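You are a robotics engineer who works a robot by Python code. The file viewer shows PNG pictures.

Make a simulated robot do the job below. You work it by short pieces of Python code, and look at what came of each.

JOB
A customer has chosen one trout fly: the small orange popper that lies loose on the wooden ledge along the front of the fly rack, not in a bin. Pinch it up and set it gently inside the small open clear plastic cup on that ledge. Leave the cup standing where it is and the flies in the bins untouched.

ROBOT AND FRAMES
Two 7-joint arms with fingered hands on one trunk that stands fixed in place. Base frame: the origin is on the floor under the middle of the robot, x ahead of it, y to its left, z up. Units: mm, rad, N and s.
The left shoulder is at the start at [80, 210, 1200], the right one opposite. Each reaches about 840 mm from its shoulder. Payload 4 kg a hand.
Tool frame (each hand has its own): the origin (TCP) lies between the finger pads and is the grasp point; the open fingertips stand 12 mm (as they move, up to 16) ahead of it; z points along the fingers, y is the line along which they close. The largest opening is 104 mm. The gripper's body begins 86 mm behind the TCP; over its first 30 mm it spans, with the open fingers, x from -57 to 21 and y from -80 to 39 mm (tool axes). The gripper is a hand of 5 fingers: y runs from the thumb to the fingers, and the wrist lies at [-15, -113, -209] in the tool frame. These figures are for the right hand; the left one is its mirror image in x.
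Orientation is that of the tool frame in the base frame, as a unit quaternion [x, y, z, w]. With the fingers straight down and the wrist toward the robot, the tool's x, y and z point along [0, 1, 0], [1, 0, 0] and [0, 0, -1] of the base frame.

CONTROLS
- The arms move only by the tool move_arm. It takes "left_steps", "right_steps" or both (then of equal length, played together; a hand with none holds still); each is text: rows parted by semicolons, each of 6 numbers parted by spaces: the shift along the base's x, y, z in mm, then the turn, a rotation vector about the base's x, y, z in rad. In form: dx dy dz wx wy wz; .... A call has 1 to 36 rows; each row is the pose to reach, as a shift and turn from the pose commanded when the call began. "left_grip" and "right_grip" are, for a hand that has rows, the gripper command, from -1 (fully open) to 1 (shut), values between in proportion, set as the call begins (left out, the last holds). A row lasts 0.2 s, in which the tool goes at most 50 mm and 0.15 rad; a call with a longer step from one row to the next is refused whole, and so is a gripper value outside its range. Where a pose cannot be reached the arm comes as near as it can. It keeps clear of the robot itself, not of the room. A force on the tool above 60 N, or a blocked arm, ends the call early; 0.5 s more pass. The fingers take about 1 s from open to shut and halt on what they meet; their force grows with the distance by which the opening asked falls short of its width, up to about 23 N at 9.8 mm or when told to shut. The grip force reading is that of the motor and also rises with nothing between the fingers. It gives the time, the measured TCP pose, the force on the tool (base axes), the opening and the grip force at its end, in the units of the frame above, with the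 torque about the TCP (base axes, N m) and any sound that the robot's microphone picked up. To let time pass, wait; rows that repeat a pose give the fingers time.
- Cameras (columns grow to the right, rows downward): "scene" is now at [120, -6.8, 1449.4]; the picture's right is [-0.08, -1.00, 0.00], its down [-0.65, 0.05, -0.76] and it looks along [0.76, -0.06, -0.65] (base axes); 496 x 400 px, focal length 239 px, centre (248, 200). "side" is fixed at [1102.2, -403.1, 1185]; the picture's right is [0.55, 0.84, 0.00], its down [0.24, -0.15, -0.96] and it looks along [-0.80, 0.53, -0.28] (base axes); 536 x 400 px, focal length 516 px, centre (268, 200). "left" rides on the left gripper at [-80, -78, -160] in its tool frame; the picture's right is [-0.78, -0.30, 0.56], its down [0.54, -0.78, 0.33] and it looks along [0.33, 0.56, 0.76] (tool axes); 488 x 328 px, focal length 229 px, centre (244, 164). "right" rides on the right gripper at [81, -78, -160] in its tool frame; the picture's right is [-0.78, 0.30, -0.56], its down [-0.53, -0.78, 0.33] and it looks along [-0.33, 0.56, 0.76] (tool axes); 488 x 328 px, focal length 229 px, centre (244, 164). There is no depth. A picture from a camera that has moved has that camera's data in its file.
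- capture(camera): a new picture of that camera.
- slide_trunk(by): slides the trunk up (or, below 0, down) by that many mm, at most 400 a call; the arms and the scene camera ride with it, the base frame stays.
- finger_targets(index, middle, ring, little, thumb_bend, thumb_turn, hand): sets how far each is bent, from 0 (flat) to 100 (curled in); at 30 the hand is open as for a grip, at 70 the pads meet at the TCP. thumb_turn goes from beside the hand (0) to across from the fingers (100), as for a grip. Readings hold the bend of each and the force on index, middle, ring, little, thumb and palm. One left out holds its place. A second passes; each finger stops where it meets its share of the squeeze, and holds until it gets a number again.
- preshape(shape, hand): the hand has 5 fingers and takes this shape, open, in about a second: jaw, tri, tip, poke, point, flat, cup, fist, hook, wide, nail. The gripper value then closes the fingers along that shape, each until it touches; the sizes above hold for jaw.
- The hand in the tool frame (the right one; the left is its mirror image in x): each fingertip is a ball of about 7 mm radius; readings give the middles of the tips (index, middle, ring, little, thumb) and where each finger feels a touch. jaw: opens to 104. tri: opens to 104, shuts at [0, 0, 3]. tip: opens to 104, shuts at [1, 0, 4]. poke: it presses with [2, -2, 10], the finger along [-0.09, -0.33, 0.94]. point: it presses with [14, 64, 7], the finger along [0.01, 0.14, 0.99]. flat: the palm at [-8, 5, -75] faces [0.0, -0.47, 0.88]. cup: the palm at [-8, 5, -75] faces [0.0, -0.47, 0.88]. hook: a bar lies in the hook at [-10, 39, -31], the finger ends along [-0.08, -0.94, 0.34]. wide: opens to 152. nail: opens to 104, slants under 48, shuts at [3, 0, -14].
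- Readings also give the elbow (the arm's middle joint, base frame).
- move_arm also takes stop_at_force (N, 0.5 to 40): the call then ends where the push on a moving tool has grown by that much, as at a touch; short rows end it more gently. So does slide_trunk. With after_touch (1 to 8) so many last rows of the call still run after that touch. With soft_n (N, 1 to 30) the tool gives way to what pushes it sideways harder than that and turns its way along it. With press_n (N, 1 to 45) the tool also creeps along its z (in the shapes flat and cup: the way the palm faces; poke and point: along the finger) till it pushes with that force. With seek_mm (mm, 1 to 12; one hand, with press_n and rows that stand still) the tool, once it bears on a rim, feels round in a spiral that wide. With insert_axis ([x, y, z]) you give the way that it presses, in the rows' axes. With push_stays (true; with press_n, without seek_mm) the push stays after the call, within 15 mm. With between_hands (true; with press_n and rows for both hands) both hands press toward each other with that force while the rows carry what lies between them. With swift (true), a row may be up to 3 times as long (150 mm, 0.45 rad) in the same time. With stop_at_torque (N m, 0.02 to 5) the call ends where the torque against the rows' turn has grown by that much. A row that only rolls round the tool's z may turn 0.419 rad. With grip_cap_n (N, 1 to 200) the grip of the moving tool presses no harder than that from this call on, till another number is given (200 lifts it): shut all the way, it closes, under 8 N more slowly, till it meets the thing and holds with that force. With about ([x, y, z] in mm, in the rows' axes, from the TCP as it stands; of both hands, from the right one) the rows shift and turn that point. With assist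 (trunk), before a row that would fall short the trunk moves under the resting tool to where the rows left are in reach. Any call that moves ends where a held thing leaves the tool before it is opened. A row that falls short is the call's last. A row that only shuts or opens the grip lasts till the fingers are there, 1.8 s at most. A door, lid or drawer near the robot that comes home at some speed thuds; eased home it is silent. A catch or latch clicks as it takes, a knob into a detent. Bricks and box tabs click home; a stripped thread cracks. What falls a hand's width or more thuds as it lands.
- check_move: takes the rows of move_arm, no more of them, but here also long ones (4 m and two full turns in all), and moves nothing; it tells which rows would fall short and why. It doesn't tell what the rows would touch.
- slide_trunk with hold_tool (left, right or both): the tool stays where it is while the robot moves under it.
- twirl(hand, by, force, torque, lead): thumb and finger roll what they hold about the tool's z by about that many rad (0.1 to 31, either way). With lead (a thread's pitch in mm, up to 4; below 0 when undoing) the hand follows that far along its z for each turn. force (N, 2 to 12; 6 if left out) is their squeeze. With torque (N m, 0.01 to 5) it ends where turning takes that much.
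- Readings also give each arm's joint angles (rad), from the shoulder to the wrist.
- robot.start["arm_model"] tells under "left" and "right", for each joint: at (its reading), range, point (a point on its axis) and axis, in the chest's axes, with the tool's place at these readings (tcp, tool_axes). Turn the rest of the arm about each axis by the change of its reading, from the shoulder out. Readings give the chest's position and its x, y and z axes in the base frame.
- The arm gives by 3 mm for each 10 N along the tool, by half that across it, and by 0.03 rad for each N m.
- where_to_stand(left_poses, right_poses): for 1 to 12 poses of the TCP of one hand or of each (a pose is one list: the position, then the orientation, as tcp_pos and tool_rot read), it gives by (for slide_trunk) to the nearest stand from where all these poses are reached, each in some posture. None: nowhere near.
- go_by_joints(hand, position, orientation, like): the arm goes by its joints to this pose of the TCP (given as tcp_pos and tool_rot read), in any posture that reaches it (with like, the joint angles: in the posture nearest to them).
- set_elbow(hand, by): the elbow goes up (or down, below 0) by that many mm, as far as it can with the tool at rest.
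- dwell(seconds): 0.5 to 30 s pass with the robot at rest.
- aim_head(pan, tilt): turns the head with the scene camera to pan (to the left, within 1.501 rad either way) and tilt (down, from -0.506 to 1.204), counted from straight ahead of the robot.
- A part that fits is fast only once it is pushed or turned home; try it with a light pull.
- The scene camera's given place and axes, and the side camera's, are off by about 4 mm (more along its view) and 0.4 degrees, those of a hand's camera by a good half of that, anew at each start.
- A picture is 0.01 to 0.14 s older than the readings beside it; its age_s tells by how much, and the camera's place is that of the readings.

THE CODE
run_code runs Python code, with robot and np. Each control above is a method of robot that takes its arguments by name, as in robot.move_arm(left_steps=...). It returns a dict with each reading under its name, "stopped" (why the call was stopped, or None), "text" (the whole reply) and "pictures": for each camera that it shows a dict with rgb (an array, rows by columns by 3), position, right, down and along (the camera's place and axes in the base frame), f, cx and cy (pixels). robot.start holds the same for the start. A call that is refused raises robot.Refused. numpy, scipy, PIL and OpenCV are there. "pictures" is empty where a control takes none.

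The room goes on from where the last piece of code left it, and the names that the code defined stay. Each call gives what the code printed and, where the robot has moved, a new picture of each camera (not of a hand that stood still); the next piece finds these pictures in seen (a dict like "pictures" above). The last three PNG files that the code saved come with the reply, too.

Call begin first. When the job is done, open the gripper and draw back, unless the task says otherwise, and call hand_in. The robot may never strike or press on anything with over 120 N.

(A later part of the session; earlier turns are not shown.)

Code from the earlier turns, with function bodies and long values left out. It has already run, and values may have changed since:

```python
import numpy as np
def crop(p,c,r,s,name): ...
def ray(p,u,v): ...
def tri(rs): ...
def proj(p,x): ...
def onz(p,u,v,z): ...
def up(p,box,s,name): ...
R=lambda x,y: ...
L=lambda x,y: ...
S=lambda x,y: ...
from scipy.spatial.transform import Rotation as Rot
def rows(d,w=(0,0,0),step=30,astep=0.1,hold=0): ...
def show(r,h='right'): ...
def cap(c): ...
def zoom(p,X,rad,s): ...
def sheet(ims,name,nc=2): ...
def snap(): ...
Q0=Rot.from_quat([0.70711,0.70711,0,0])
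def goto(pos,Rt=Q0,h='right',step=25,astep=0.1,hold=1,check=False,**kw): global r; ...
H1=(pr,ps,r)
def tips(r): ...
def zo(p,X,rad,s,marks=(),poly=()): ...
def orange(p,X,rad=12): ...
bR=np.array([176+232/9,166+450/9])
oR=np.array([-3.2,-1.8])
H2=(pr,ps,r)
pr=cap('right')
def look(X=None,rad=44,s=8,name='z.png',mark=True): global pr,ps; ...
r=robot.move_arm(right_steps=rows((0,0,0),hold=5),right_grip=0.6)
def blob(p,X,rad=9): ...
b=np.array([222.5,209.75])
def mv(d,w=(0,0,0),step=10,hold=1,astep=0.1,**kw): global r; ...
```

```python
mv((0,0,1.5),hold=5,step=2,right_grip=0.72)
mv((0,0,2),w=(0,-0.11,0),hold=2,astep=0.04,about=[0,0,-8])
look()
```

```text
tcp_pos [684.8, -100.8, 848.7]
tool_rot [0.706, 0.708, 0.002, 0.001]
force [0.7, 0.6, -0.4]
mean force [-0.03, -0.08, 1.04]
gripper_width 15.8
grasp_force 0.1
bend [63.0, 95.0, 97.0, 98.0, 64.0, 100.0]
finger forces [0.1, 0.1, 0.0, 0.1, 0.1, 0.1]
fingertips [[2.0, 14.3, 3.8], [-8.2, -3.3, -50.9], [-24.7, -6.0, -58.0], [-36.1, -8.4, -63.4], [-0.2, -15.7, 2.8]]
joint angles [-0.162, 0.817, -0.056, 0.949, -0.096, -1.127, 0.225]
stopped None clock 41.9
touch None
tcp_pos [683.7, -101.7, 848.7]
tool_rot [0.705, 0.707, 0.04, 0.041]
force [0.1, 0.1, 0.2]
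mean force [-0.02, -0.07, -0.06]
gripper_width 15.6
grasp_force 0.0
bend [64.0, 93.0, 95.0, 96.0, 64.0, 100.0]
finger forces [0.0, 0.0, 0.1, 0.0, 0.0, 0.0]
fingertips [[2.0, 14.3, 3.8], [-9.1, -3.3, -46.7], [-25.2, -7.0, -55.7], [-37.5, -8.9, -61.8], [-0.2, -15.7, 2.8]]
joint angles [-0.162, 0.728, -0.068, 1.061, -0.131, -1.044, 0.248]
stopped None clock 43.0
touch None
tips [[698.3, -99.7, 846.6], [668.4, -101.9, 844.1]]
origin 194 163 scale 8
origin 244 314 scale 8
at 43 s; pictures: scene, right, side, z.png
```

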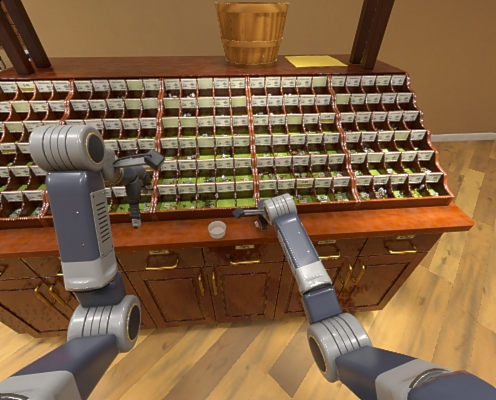

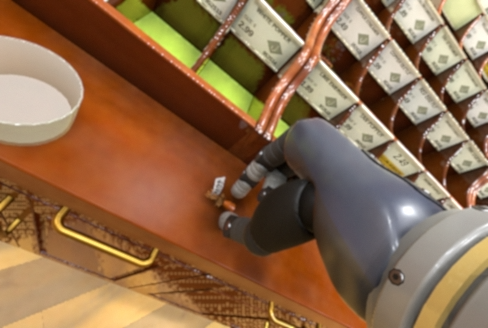

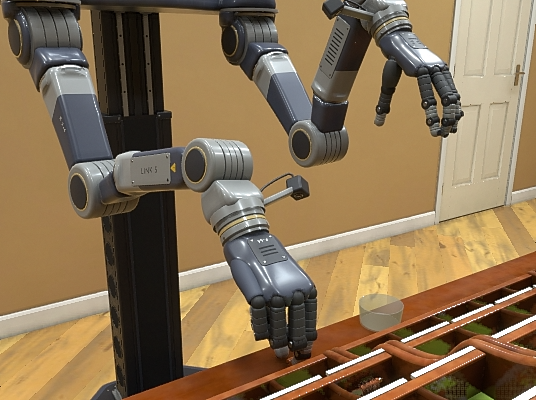

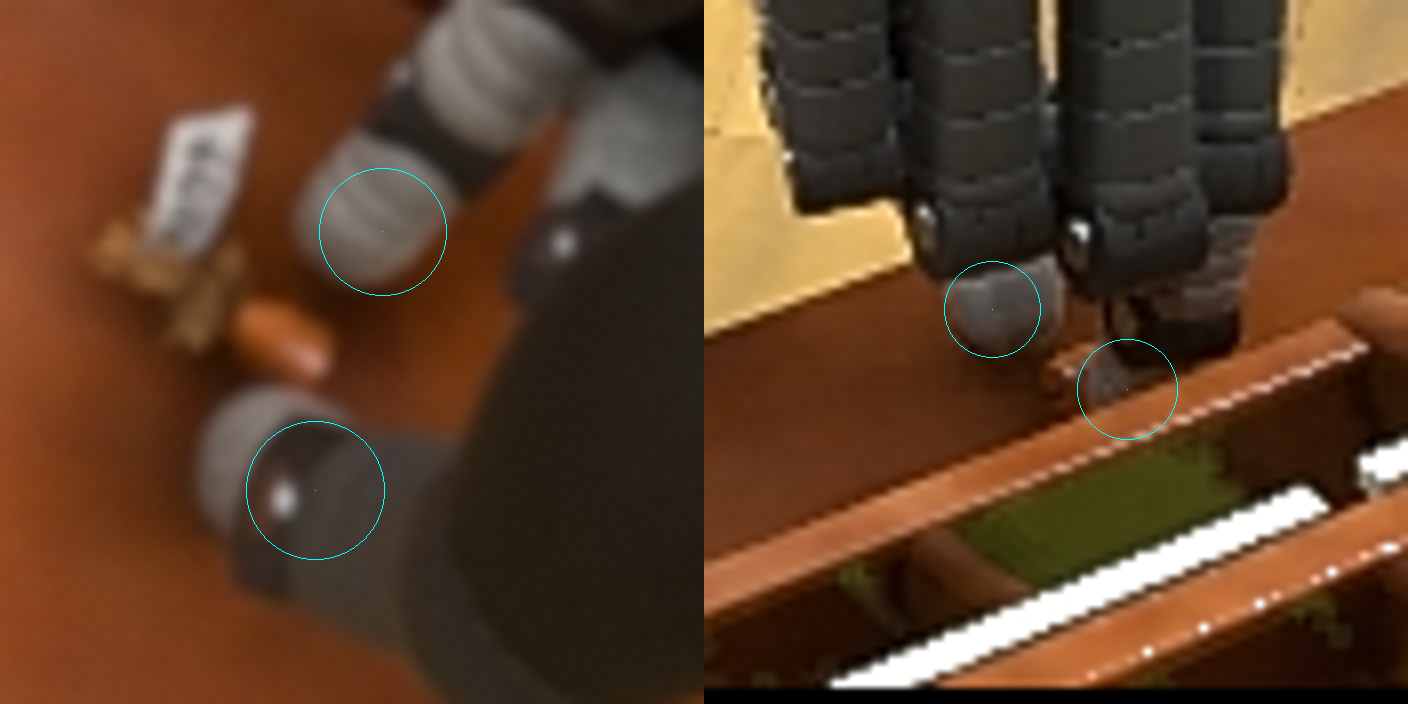

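```python
mv((0.7,0.8,0),hold=1)
mv((0,0,0),hold=11,press_n=5,insert_axis=[0,0,-1])
mv((0,0,0),hold=11,press_n=5,insert_axis=[0,0,-1],right_grip=1.0,grip_cap_n=3)
look()
```

```text
tcp_pos [683.8, -101.4, 848.9]
tool_rot [0.705, 0.707, 0.039, 0.04]
force [0.3, 0.4, 0.2]
gripper_width 15.6
grasp_force 0.1
bend [64.0, 93.0, 95.0, 96.0, 64.0, 100.0]
finger forces [0.0, 0.1, 0.1, 0.0, 0.1, 0.1]
fingertips [[2.0, 14.3, 3.8], [-9.1, -3.3, -46.7], [-25.2, -7.0, -55.7], [-37.5, -8.9, -61.8], [-0.2, -15.7, 2.8]]
joint angles [-0.164, 0.728, -0.068, 1.059, -0.131, -1.044, 0.25]
stopped None clock 43.5
touch None
tcp_pos [681.9, -99.5, 849.4]
tool_rot [0.705, 0.707, 0.04, 0.039]
force [-1.3, -0.1, 4.4]
mean force [-1.63, 0.47, 4.79]
gripper_width 14.6
grasp_force 0.2
bend [64.0, 93.0, 95.0, 96.0, 65.0, 100.0]
finger forces [0.0, 0.0, 0.0, 0.0, 4.2, 0.0]
fingertips [[2.0, 14.3, 3.8], [-9.1, -3.3, -46.7], [-25.2, -7.0, -55.7], [-37.5, -8.9, -61.8], [-0.4, -14.3, 3.3]]
joint angles [-0.164, 0.73, -0.066, 1.052, -0.129, -1.04, 0.25]
stopped None clock 46.1
touch [None, None, None, None, [3.5, -17.7, 12.7]]
tcp_pos [683.7, -101.4, 848.5]
tool_rot [0.705, 0.707, 0.04, 0.04]
force [-0.9, -0.7, 4.7]
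mean force [-1.61, -0.6, 5.13]
gripper_width 2.7
grasp_force 2.5
bend [68.0, 97.0, 99.0, 99.0, 70.0, 100.0]
finger forces [2.7, 0.1, 0.0, 0.0, 5.5, 0.1]
fingertips [[1.5, 8.9, 3.5], [-9.2, -2.5, -52.8], [-24.6, -6.2, -61.7], [-36.3, -7.0, -65.8], [-0.6, -9.7, 2.4]]
joint angles [-0.164, 0.73, -0.066, 1.051, -0.131, -1.037, 0.25]
stopped None clock 49.3
touch [[2.4, 3.9, 7.1], None, None, None, [3.1, -8.2, 8.8]]
tips [[692.9, -99.9, 846.0], [674.3, -102.0, 845.0]]
origin 194 163 scale 8
origin 244 314 scale 8
at 49 s; pictures: scene, right, side, z.png
```

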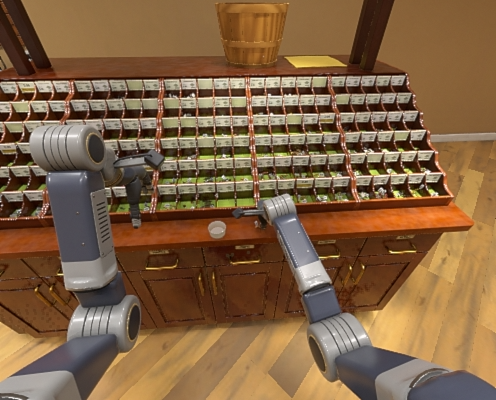

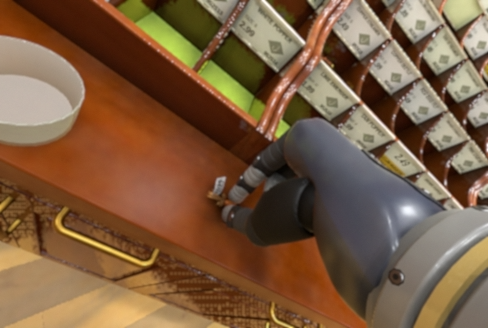

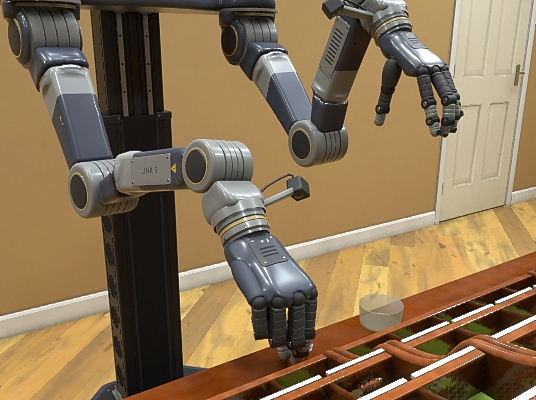

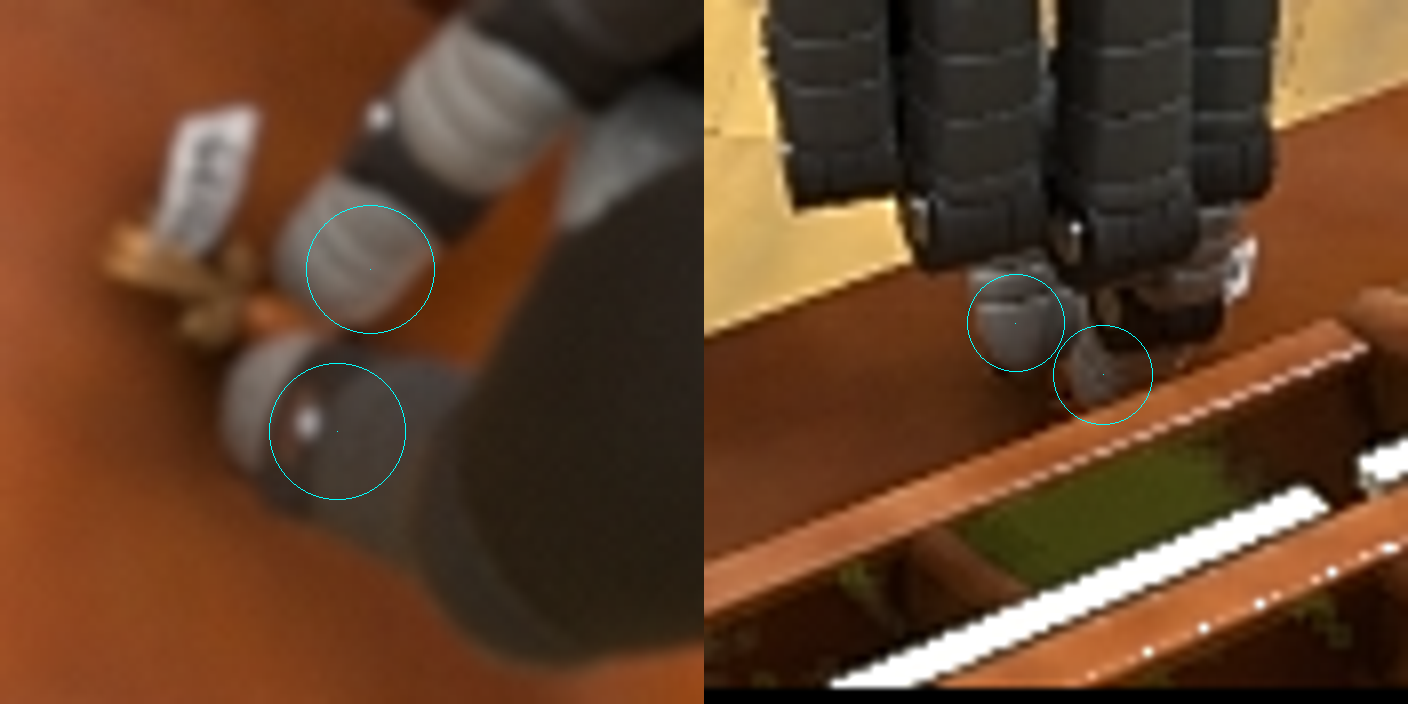

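```python
mv((0,0,5),step=1,hold=5)
look(mark=False)
```

```text
tcp_pos [682.0, -99.4, 852.1]
tool_rot [0.705, 0.707, 0.039, 0.04]
force [0.1, -1.0, 1.3]
mean force [0.06, -0.26, 0.93]
gripper_width 0.0
grasp_force 2.9
bend [70.0, 96.0, 98.0, 99.0, 70.0, 100.0]
finger forces [0.0, 0.0, 0.0, 0.0, 0.0, 0.0]
fingertips [[2.0, 6.0, 3.6], [-8.6, -4.3, -51.9], [-25.4, -7.0, -60.3], [-35.9, -8.0, -65.2], [0.0, -5.3, 2.8]]
joint angles [-0.166, 0.73, -0.068, 1.063, -0.131, -1.049, 0.25]
stopped None clock 51.8
touch None
tips [[688.4, -97.4, 849.2], [677.0, -99.4, 848.7]]
origin 192 162 scale 8
origin 246 310 scale 8
at 52 s; pictures: scene, side, z.png
```

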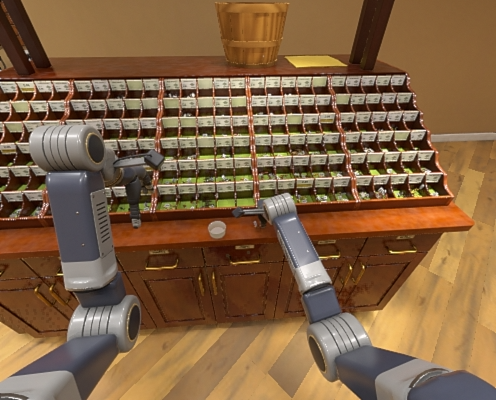

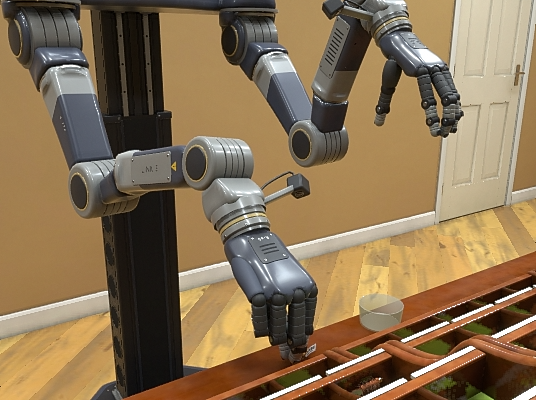

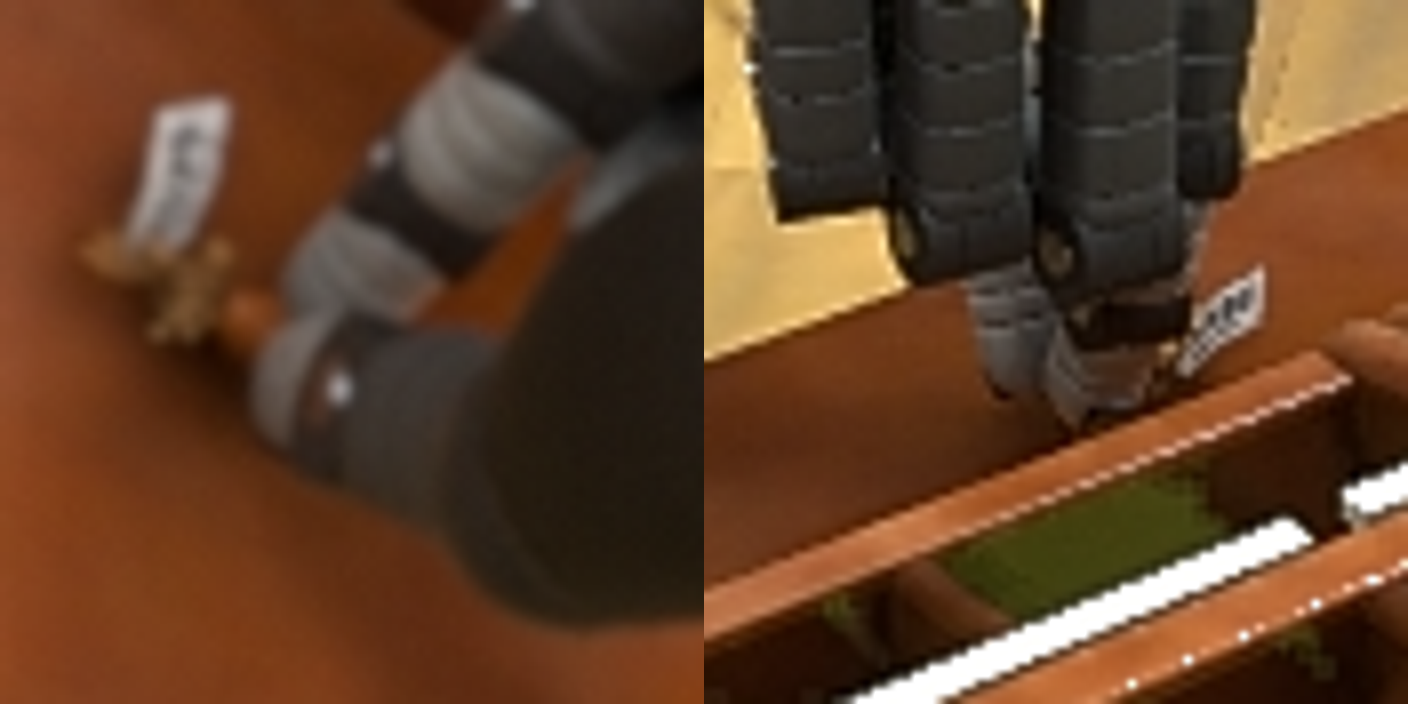

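```python
mv((0,0,6),step=3,hold=1)
mv((0,0,0),hold=4,right_grip=0.6)
goto((684,-135,880),step=12,hold=2)
V1=(cap('right'),cap('side'),r)
Fc=np.array([684,-88,846.])
i1=[zo(V1[0],Fc,24,14),zo(V1[1],Fc,24,14)]
Qa=Rot.from_rotvec([0,0,-0.9])*Q0
goto((675,-130,885),Qa,check=True)
sheet(i1,'z.png')
```

```text
tcp_pos [683.1, -98.8, 854.6]
tool_rot [0.705, 0.707, 0.039, 0.04]
force [-0.1, -0.7, 1.0]
gripper_width 0.0
grasp_force 3.7
bend [70.0, 97.0, 98.0, 100.0, 70.0, 100.0]
finger forces [0.0, 0.0, 0.0, 0.1, 0.0, 0.0]
fingertips [[2.0, 6.0, 3.6], [-8.8, -4.4, -52.6], [-24.7, -6.8, -61.7], [-35.6, -7.0, -67.1], [0.0, -5.3, 2.8]]
joint angles [-0.164, 0.731, -0.066, 1.07, -0.129, -1.059, 0.248]
stopped stopped in row 3 (right hand): the held thing left the tool; the commanded pose is now the measured one clock 52.8
touch None
tcp_pos [682.8, -99.3, 855.2]
tool_rot [0.705, 0.707, 0.039, 0.04]
force [0.9, -0.5, -0.2]
mean force [-0.13, 0.05, 0.09]
gripper_width 20.8
grasp_force 0.0
bend [62.0, 93.0, 95.0, 96.0, 63.0, 100.0]
finger forces [0.0, 0.0, 0.0, 0.1, 0.0, 0.0]
fingertips [[-0.5, 16.6, 3.9], [-8.6, -4.3, -47.6], [-24.7, -6.8, -54.9], [-36.2, -7.2, -62.1], [-0.2, -19.5, 3.0]]
joint angles [-0.164, 0.731, -0.066, 1.072, -0.129, -1.059, 0.246]
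stopped None clock 54.6
touch None
tcp_pos [684.6, -136.8, 880.4]
tool_rot [0.706, 0.708, 0.0, -0.002]
force [-0.5, -0.6, 0.4]
mean force [0.4, -0.17, -0.39]
gripper_width 20.8
grasp_force 0.1
bend [62.0, 93.0, 95.0, 96.0, 63.0, 100.0]
finger forces [0.0, 0.0, 0.1, 0.0, 0.0, 0.1]
fingertips [[-0.5, 16.6, 3.9], [-8.6, -4.3, -47.6], [-24.7, -6.8, -54.9], [-36.2, -7.2, -62.1], [-0.2, -19.5, 3.0]]
joint angles [-0.098, 0.84, -0.037, 1.028, -0.051, -1.225, 0.131]
stopped None clock 55.9
origin 150 163 scale 14
origin 274 330 scale 14
every row is in reach
right fingertips at the last pose, as now bent (base frame): [[685.0, -143.0, 881.0], [665.0, -132.0, 932.0], [650.0, -140.0, 940.0], [641.0, -146.0, 947.0], [663.0, -115.0, 882.0]]
at 56 s; pictures: scene, right, side, z.png
```

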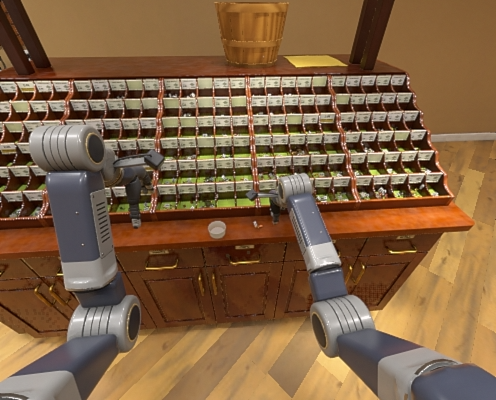

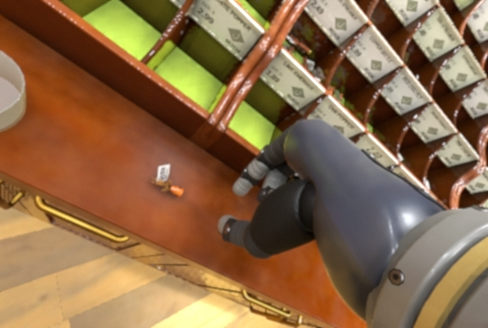

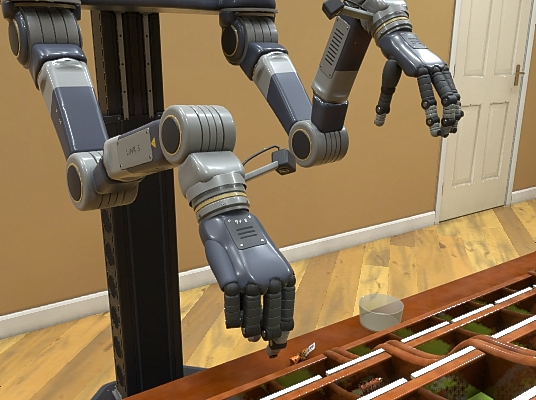

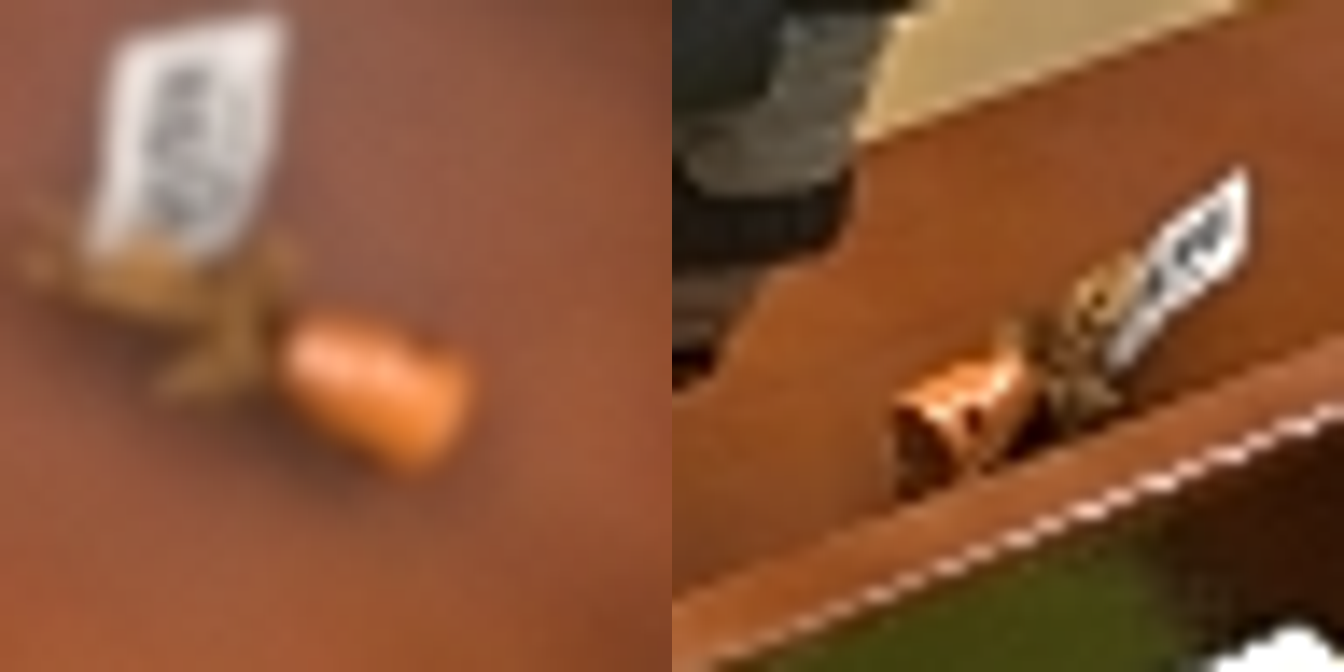

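```python
a=lambda x,y:np.array([150+x/14,163+y/14]);b=lambda x,y:np.array([274+(x-672)/14,330+y/14])
for n,p1,p2 in [('head',(440,415),(925,450)),('rear',(290,355),(1025,378)),('hackle',(235,325),(1055,365)),('tail',(30,255),(1140,255)),('tagTL',(115,45),(1248,245)),('tagTR',(285,15),(1243,170)),('tagTL2',(115,45),(1243,170)),('tagTR2',(285,15),(1248,245)),('tagC',(180,140),(1185,255))]:
    x,e=tri([ray(V1[0],*a(*p1)),ray(V1[1],*b(*p2))]);print(n,x.round(1),np.round(e,1))
print(onz(V1[0],*a(375,385),840),onz(V1[1],*b(975,410),840))
```

```text
head [685.5 -97.1 839.2] [0.1 0.1]
rear [683.6 -86.1 840.9] [0.6 0.6]
hackle [683.5 -82.5 840.8] [0.3 0.3]
tail [679.2 -69.9 844.6] [0.2 0.2]
tagTL [690.7 -67.3 850.9] [0.4 0.4]
tagTR [694.1 -72.8 861.2] [1.1 1.1]
tagTL2 [688.5 -66.8 856.5] [0. 0.]
tagTR2 [696.5 -73.5 855.9] [0.7 0.7]
tagC [688.2 -72.9 850.4] [0.3 0.3]
[684.73147016 -92.37567728 840.        ] [684.20658385 -90.93138928 840.        ]
at 56 s; pictures: none, as the robot has not moved
```

```python
goto((690,-74.5,880),step=15,hold=2)
goto((690,-74.5,857),step=5,hold=2)
look(mark=False,name='z0.png')
mv((0,0,0),hold=9,right_grip=1.0,grip_cap_n=2)
look(mark=False)
```

```text
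tcp_pos [690.9, -74.0, 880.7]
tool_rot [0.706, 0.708, -0.001, -0.001]
force [0.0, 0.0, 0.3]
mean force [0.23, 0.63, 0.13]
gripper_width 20.8
grasp_force 0.0
bend [62.0, 93.0, 95.0, 96.0, 63.0, 100.0]
finger forces [0.0, 0.0, 0.1, 0.0, 0.0, 0.1]
fingertips [[-0.5, 16.6, 3.9], [-8.6, -4.3, -47.6], [-24.7, -6.8, -54.9], [-36.2, -7.2, -62.1], [-0.2, -19.5, 3.0]]
joint angles [-0.208, 0.899, -0.066, 0.925, -0.112, -1.194, 0.271]
stopped None clock 57.4
tcp_pos [689.3, -74.6, 856.3]
tool_rot [0.709, 0.705, 0.002, 0.002]
force [0.1, -0.1, -1.1]
mean force [0.51, 0.36, 0.03]
gripper_width 20.8
grasp_force 0.0
bend [62.0, 93.0, 95.0, 96.0, 63.0, 100.0]
finger forces [0.1, 0.0, 0.0, 0.0, 0.0, 0.1]
fingertips [[-0.5, 16.6, 3.9], [-8.6, -4.3, -47.6], [-24.7, -6.8, -54.9], [-36.2, -7.2, -62.1], [-0.2, -19.5, 3.0]]
joint angles [-0.208, 0.86, -0.07, 0.902, -0.126, -1.129, 0.293]
stopped None clock 58.9
tips [[705.9, -75.2, 852.5], [669.8, -74.7, 853.2]]
origin 195 164 scale 8
origin 265 303 scale 8
tcp_pos [689.3, -74.6, 856.4]
tool_rot [0.709, 0.705, 0.003, 0.002]
force [-0.2, -0.5, -0.8]
mean force [0.0, 0.06, -0.04]
gripper_width 0.1
grasp_force 2.1
bend [69.0, 95.0, 97.0, 98.0, 70.0, 100.0]
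finger forces [0.0, 0.0, 0.0, 0.1, 0.0, 0.0]
fingertips [[2.2, 2.2, 3.5], [-9.1, -4.0, -50.6], [-24.6, -5.8, -59.1], [-36.1, -8.5, -65.5], [-0.1, -6.5, 3.4]]
joint angles [-0.208, 0.86, -0.07, 0.902, -0.126, -1.129, 0.293]
stopped None clock 61.5
touch None
tips [[691.5, -72.4, 852.9], [682.8, -74.7, 853.0]]
origin 193 164 scale 8
origin 265 302 scale 8
at 62 s; pictures: scene, right, side, z0.png, z.png
```

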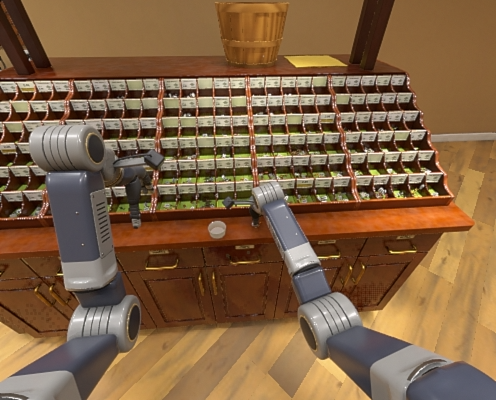

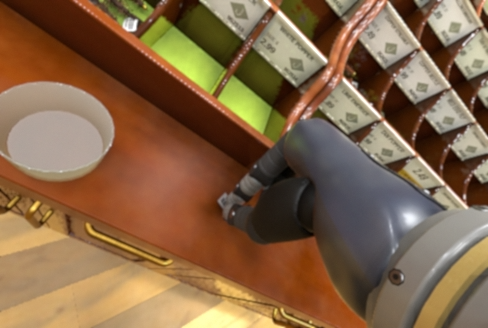

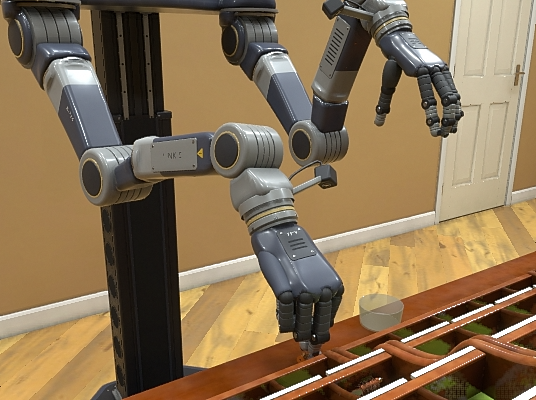

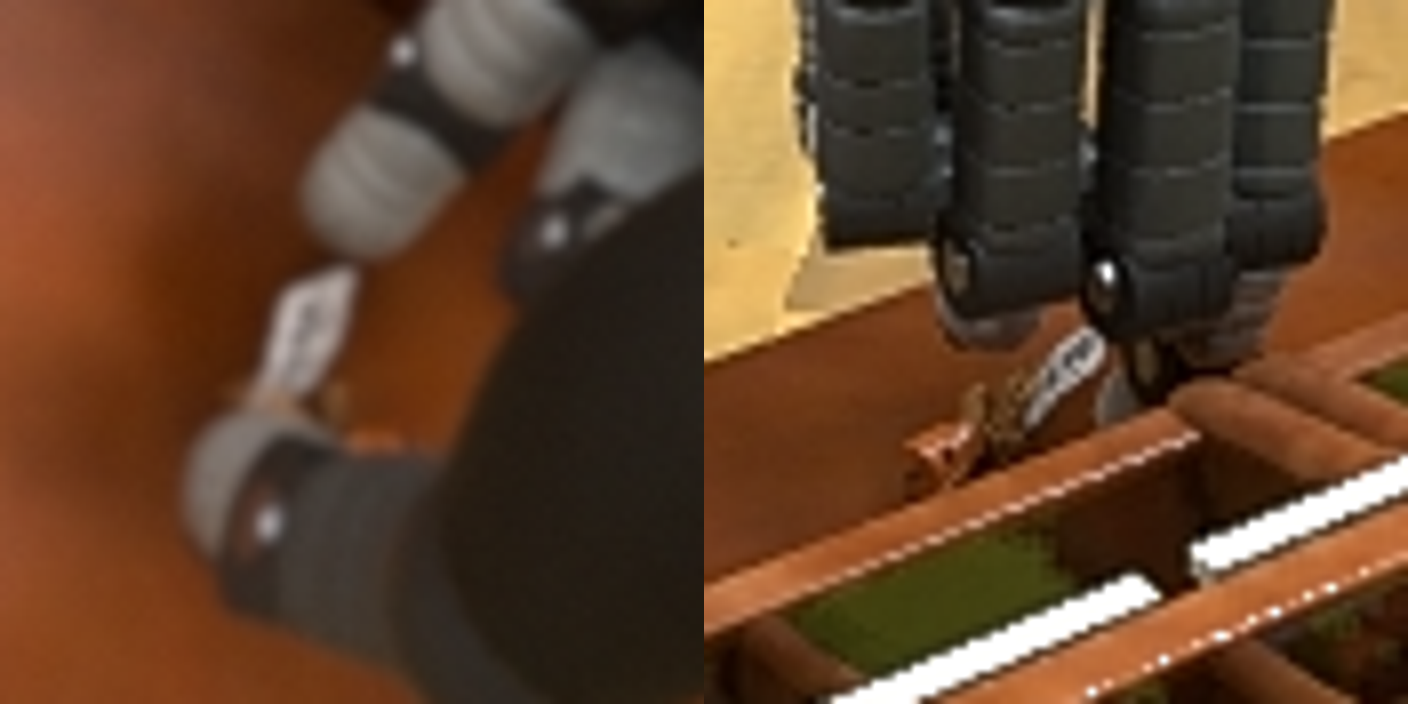

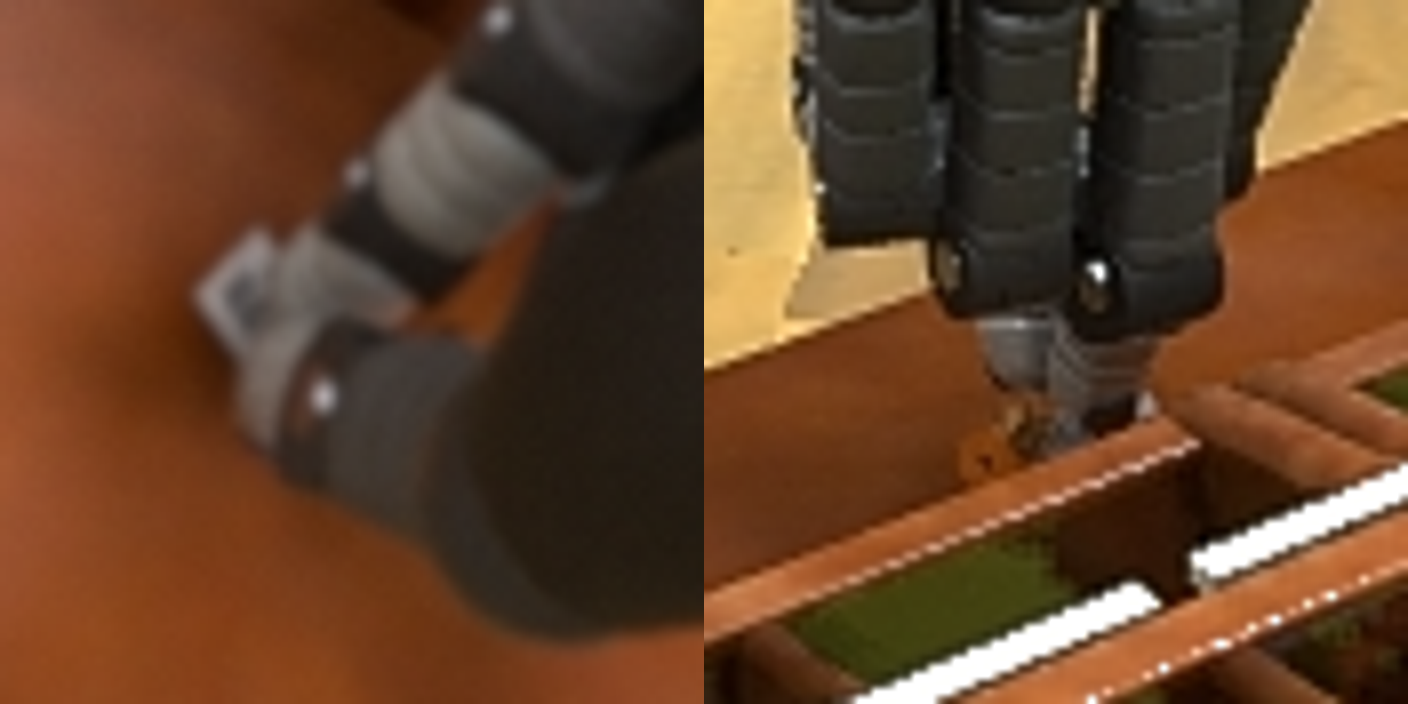

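```python
mv((0,0,4),step=1,hold=4)
look(mark=False,rad=32,s=11)
```

```text
tcp_pos [688.9, -73.7, 859.0]
tool_rot [0.709, 0.705, 0.003, 0.002]
force [-0.1, 0.1, -0.4]
mean force [0.19, -0.06, -0.13]
gripper_width 0.1
grasp_force 2.5
bend [69.0, 95.0, 97.0, 98.0, 70.0, 100.0]
finger forces [0.1, 0.0, 0.0, 0.0, 0.1, 0.0]
fingertips [[2.2, 2.2, 3.5], [-9.1, -4.0, -50.6], [-24.6, -5.8, -59.1], [-36.1, -8.5, -65.5], [-0.1, -6.5, 3.4]]
joint angles [-0.209, 0.864, -0.07, 0.909, -0.126, -1.14, 0.293]
stopped None clock 63.2
touch None
tips [[691.1, -71.5, 855.5], [682.4, -73.8, 855.6]]
origin 202 176 scale 11
origin 278 312 scale 11
at 63 s; pictures: scene, right, side, z.png
```

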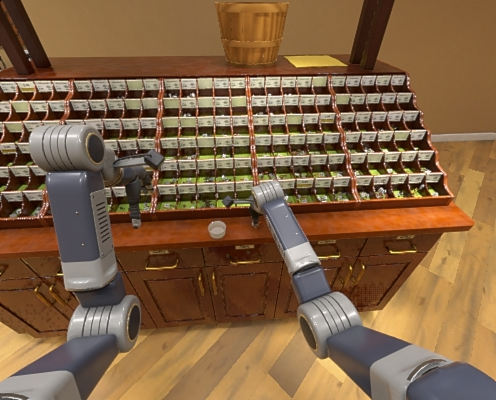

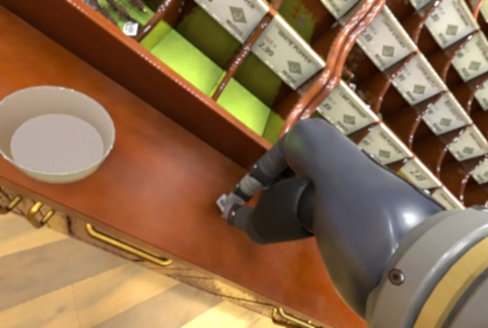

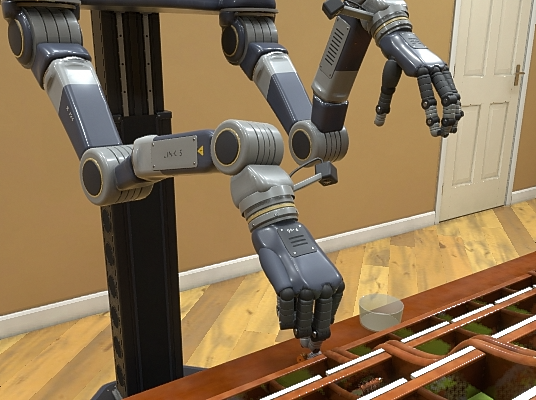

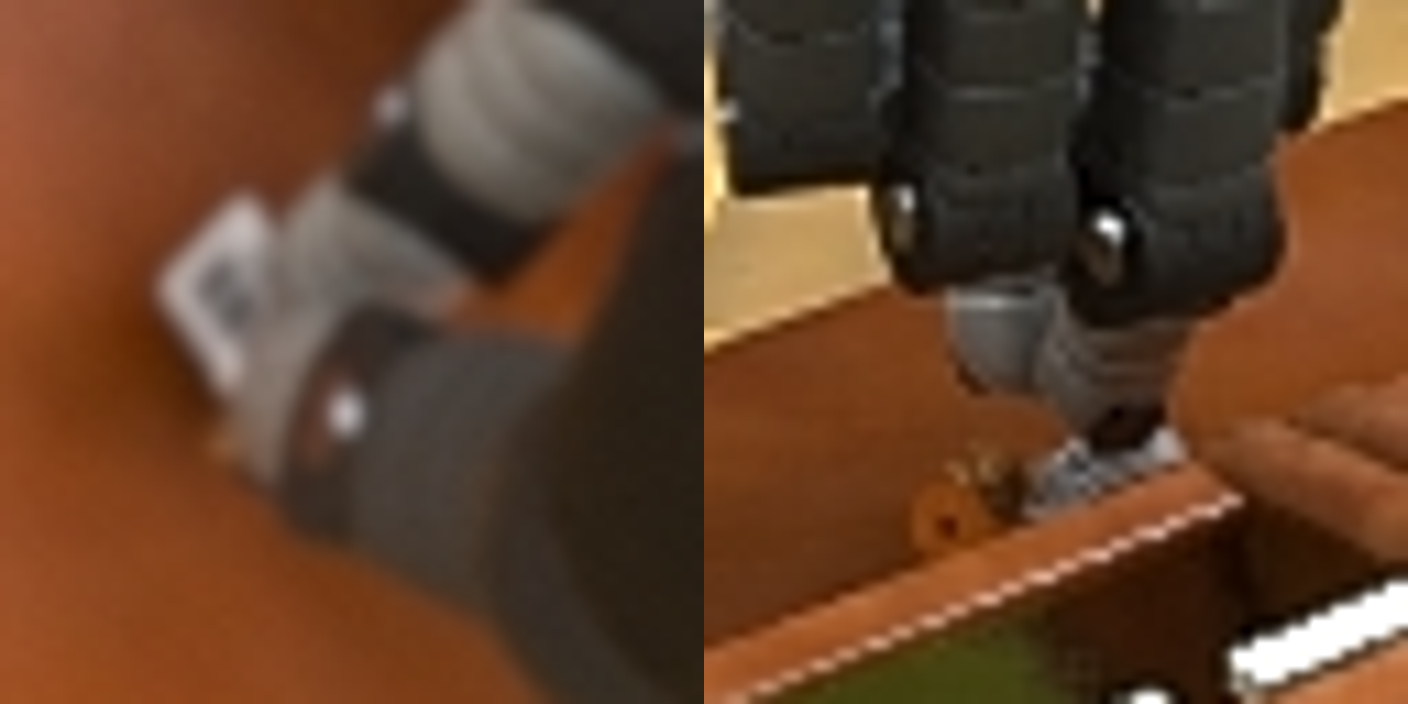

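```python
mv((0,0,15),step=5,hold=1)
mv((0,0,0),hold=4,right_grip=0.6)
goto((684,-125,880),step=12,hold=2)
V2=(cap('right'),cap('side'),r)
Fc=np.array([684,-82,842.])
sheet([zo(V2[0],Fc,24,14),zo(V2[1],Fc,24,14)],'z.png')
```

```text
tcp_pos [688.6, -74.7, 874.7]
tool_rot [0.709, 0.705, 0.004, 0.002]
force [-0.7, 1.3, -0.1]
gripper_width 0.1
grasp_force 1.7
bend [69.0, 95.0, 97.0, 98.0, 70.0, 100.0]
finger forces [0.1, 0.0, 0.0, 0.0, 0.0, 0.1]
fingertips [[2.2, 2.2, 3.5], [-9.1, -4.0, -50.6], [-24.6, -5.8, -59.1], [-36.1, -8.5, -65.5], [-0.1, -6.5, 3.4]]
joint angles [-0.209, 0.878, -0.068, 0.935, -0.122, -1.178, 0.284]
stopped None clock 64.1
touch None
tcp_pos [688.5, -74.9, 874.2]
tool_rot [0.709, 0.705, 0.003, 0.002]
force [0.5, -1.0, -0.2]
mean force [0.03, -0.05, 0.08]
gripper_width 20.3
grasp_force 0.0
bend [62.0, 93.0, 95.0, 96.0, 62.0, 100.0]
finger forces [0.1, 0.0, 0.0, 0.1, 0.1, 0.0]
fingertips [[0.0, 16.9, 4.5], [-8.8, -3.3, -47.7], [-24.6, -6.8, -56.3], [-36.7, -8.2, -62.1], [-0.4, -18.0, 3.5]]
joint angles [-0.209, 0.878, -0.068, 0.935, -0.122, -1.178, 0.284]
stopped None clock 65.9
touch None
tcp_pos [685.3, -125.3, 881.3]
tool_rot [0.706, 0.708, -0.002, 0.001]
force [0.4, 0.0, 0.3]
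mean force [0.16, -0.09, 0.41]
gripper_width 20.3
grasp_force 0.1
bend [62.0, 93.0, 95.0, 96.0, 62.0, 100.0]
finger forces [0.1, 0.0, 0.0, 0.0, 0.0, 0.1]
fingertips [[0.0, 16.9, 4.5], [-8.8, -3.3, -47.7], [-24.6, -6.8, -56.3], [-36.7, -8.2, -62.1], [-0.4, -18.0, 3.5]]
joint angles [-0.12, 0.846, -0.044, 1.021, -0.07, -1.223, 0.157]
stopped None clock 67.4
origin 156 167 scale 14
origin 278 331 scale 14
at 67 s; pictures: scene, right, side, z.png
```

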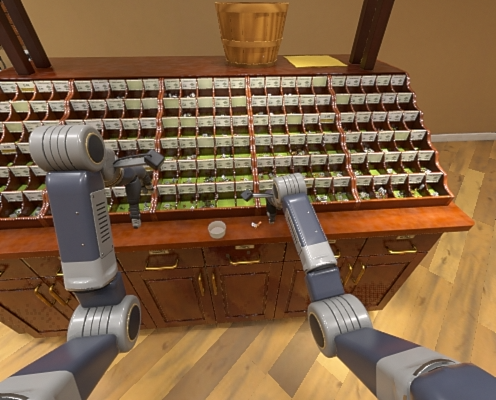

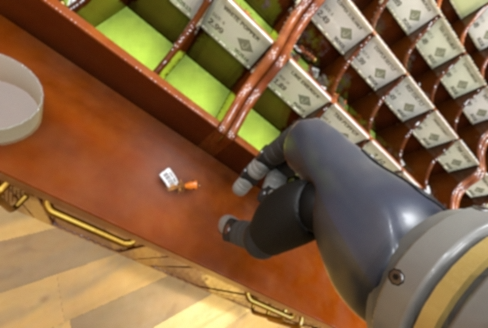

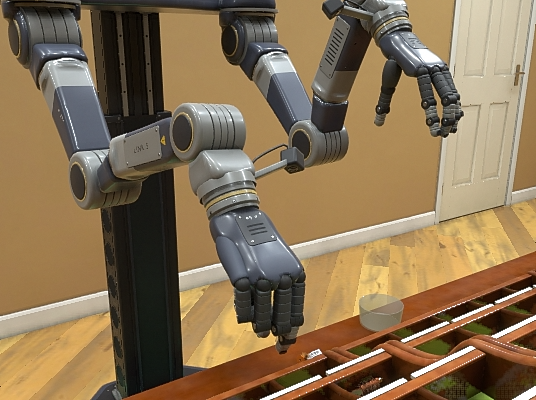

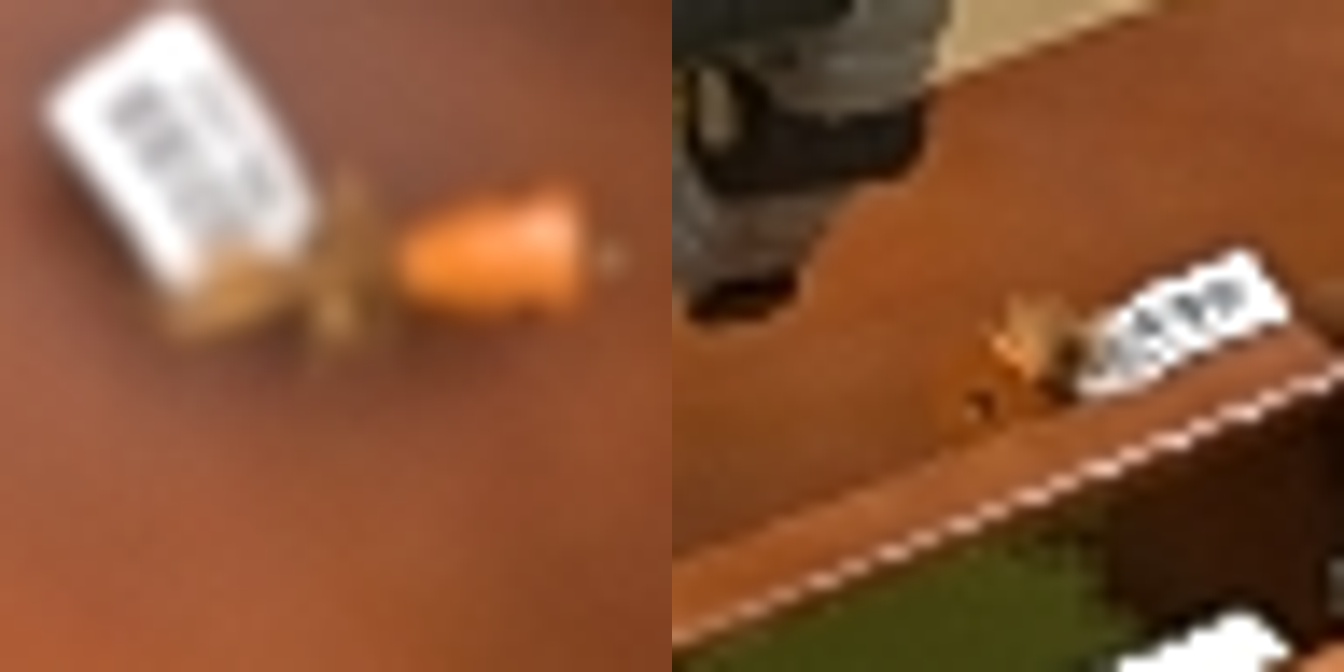

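```python
a=lambda x,y:np.array([156+x/14,167+y/14]);b=lambda x,y:np.array([278+(x-672)/14,331+y/14])
for n,p1,p2 in [('head',(580,248),(980,408)),('tail',(170,330),(1030,305)),('tagL',(42,110),(1245,248)),('tagR',(182,0),(1292,315)),('tagbaseR',(320,220),(1085,392)),('tagC',(185,155),(1180,320))]:
    x,e=tri([ray(V2[0],*a(*p1)),ray(V2[1],*b(*p2))]);print(n,x.round(1),np.round(e,1))
for n,p1 in [('head',(580,248)),('mid',(495,257)),('rear',(400,265)),('hackle',(340,270)),('h1',(350,170)),('h2',(335,365)),('tail',(170,330))]:
    print(n,onz(V2[0],*a(*p1),840).round(1),onz(V2[0],*a(*p1),842).round(1))
```

```text
head [695.7 -92.8 846. ] [0.4 0.4]
tail [678.7 -73.8 839.6] [1.3 1.3]
tagL [686.2 -58.6 843.7] [0.1 0.1]
tagR [697.1 -62.2 844.4] [0.1 0.1]
tagbaseR [690.8 -78.1 839.4] [0.5 0.5]
tagC [689.3 -67.7 841.7] [0. 0.]
head [698.8 -94.  840. ] [697.9 -93.5 842. ]
mid [695. -89. 840.] [694.1 -88.6 842. ]
rear [691.  -83.6 840. ] [690.2 -83.2 842. ]
hackle [688.6 -80.3 840. ] [687.7 -79.9 842. ]
h1 [695.  -77.7 840. ] [694.1 -77.3 842. ]
h2 [682.8 -83.  840. ] [682.  -82.6 842. ]
tail [679.4 -72.7 840. ] [678.6 -72.4 842. ]
at 67 s; pictures: none, as the robot has not moved
```

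```python
print('eye',tri([ray(V2[0],*a(612,255)),ray(V2[1],*b(980,408))]))
yaw=0.64
Qz=Rot.from_rotvec([0,0,yaw])*Q0
def Qg(roll,pitch,yaw=yaw):
    q=Rot.from_rotvec([0,0,yaw])*Q0
    ax=q.apply([1,0,0]);ay=q.apply([0,1,0])
    return Rot.from_rotvec(ax*pitch)*Rot.from_rotvec(ay*roll)*q
Qp=Qg(-0.2,-0.05)
print(Qp.as_matrix().round(2))
for nm,pt in [('midPIP',(-20,41,-32)),('midPIPb',(-20,33,-24)),('ringPIP',(-37,38,-38)),('ringb',(-37,30,-30)),('lit',(-55,27,-45)),('litb',(-55,20,-38)),('cam',(81,-78,-160))]:
    print(nm,(np.array([695,-91,848])+Qp.apply(pt)).round())
goto((695,-91,848),Qp,check=True)
```

```text
eye (array([696.49611141, -94.23788126, 846.89240572]), [0.22636373595321732, 0.2263637359532704])
[[-0.58  0.8   0.16]
 [ 0.79  0.6  -0.13]
 [-0.2   0.05 -0.98]]
midPIP [734. -78. 885.]
midPIPb [729. -84. 877.]
ringPIP [741. -93. 894.]
ringb [736. -99. 886.]
lit [ 741. -113.  904.]
litb [ 737. -118.  897.]
cam [560. -53. 985.]
every row is in reach
right fingertips at the last pose, as now bent (base frame): [[708.0, -81.0, 844.0], [689.0, -93.0, 895.0], [694.0, -107.0, 907.0], [698.0, -117.0, 915.0], [680.0, -102.0, 844.0]]
at 67 s; pictures: scene, side
```

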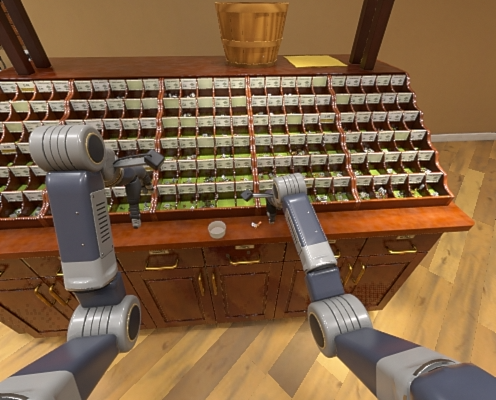

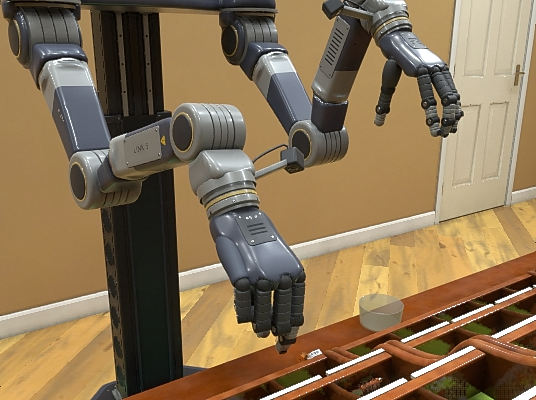

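```python
goto((684,-112,885),Qp,step=10,astep=0.08,hold=2)
V3=(cap('right'),cap('side'),r)
Fc=np.array([690,-82,843.])
sheet([zo(V3[0],Fc,24,14),zo(V3[1],Fc,24,14)],'z.png')
```

```text
tcp_pos [682.7, -110.4, 883.2]
tool_rot [0.447, 0.889, -0.022, 0.099]
force [-0.5, 0.2, 0.6]
mean force [-0.14, -0.18, -0.26]
gripper_width 20.3
grasp_force 0.1
bend [62.0, 93.0, 95.0, 96.0, 62.0, 100.0]
finger forces [0.0, 0.0, 0.0, 0.0, 0.1, 0.0]
fingertips [[0.0, 16.9, 4.5], [-8.8, -3.3, -47.7], [-24.6, -6.8, -56.3], [-36.7, -8.2, -62.1], [-0.4, -18.0, 3.5]]
joint angles [-0.031, 0.822, -0.12, 1.049, 0.279, -1.168, -0.576]
stopped None clock 69.9
origin 180 156 scale 14
origin 281 333 scale 14
at 70 s; pictures: scene, right, side, z.png
```

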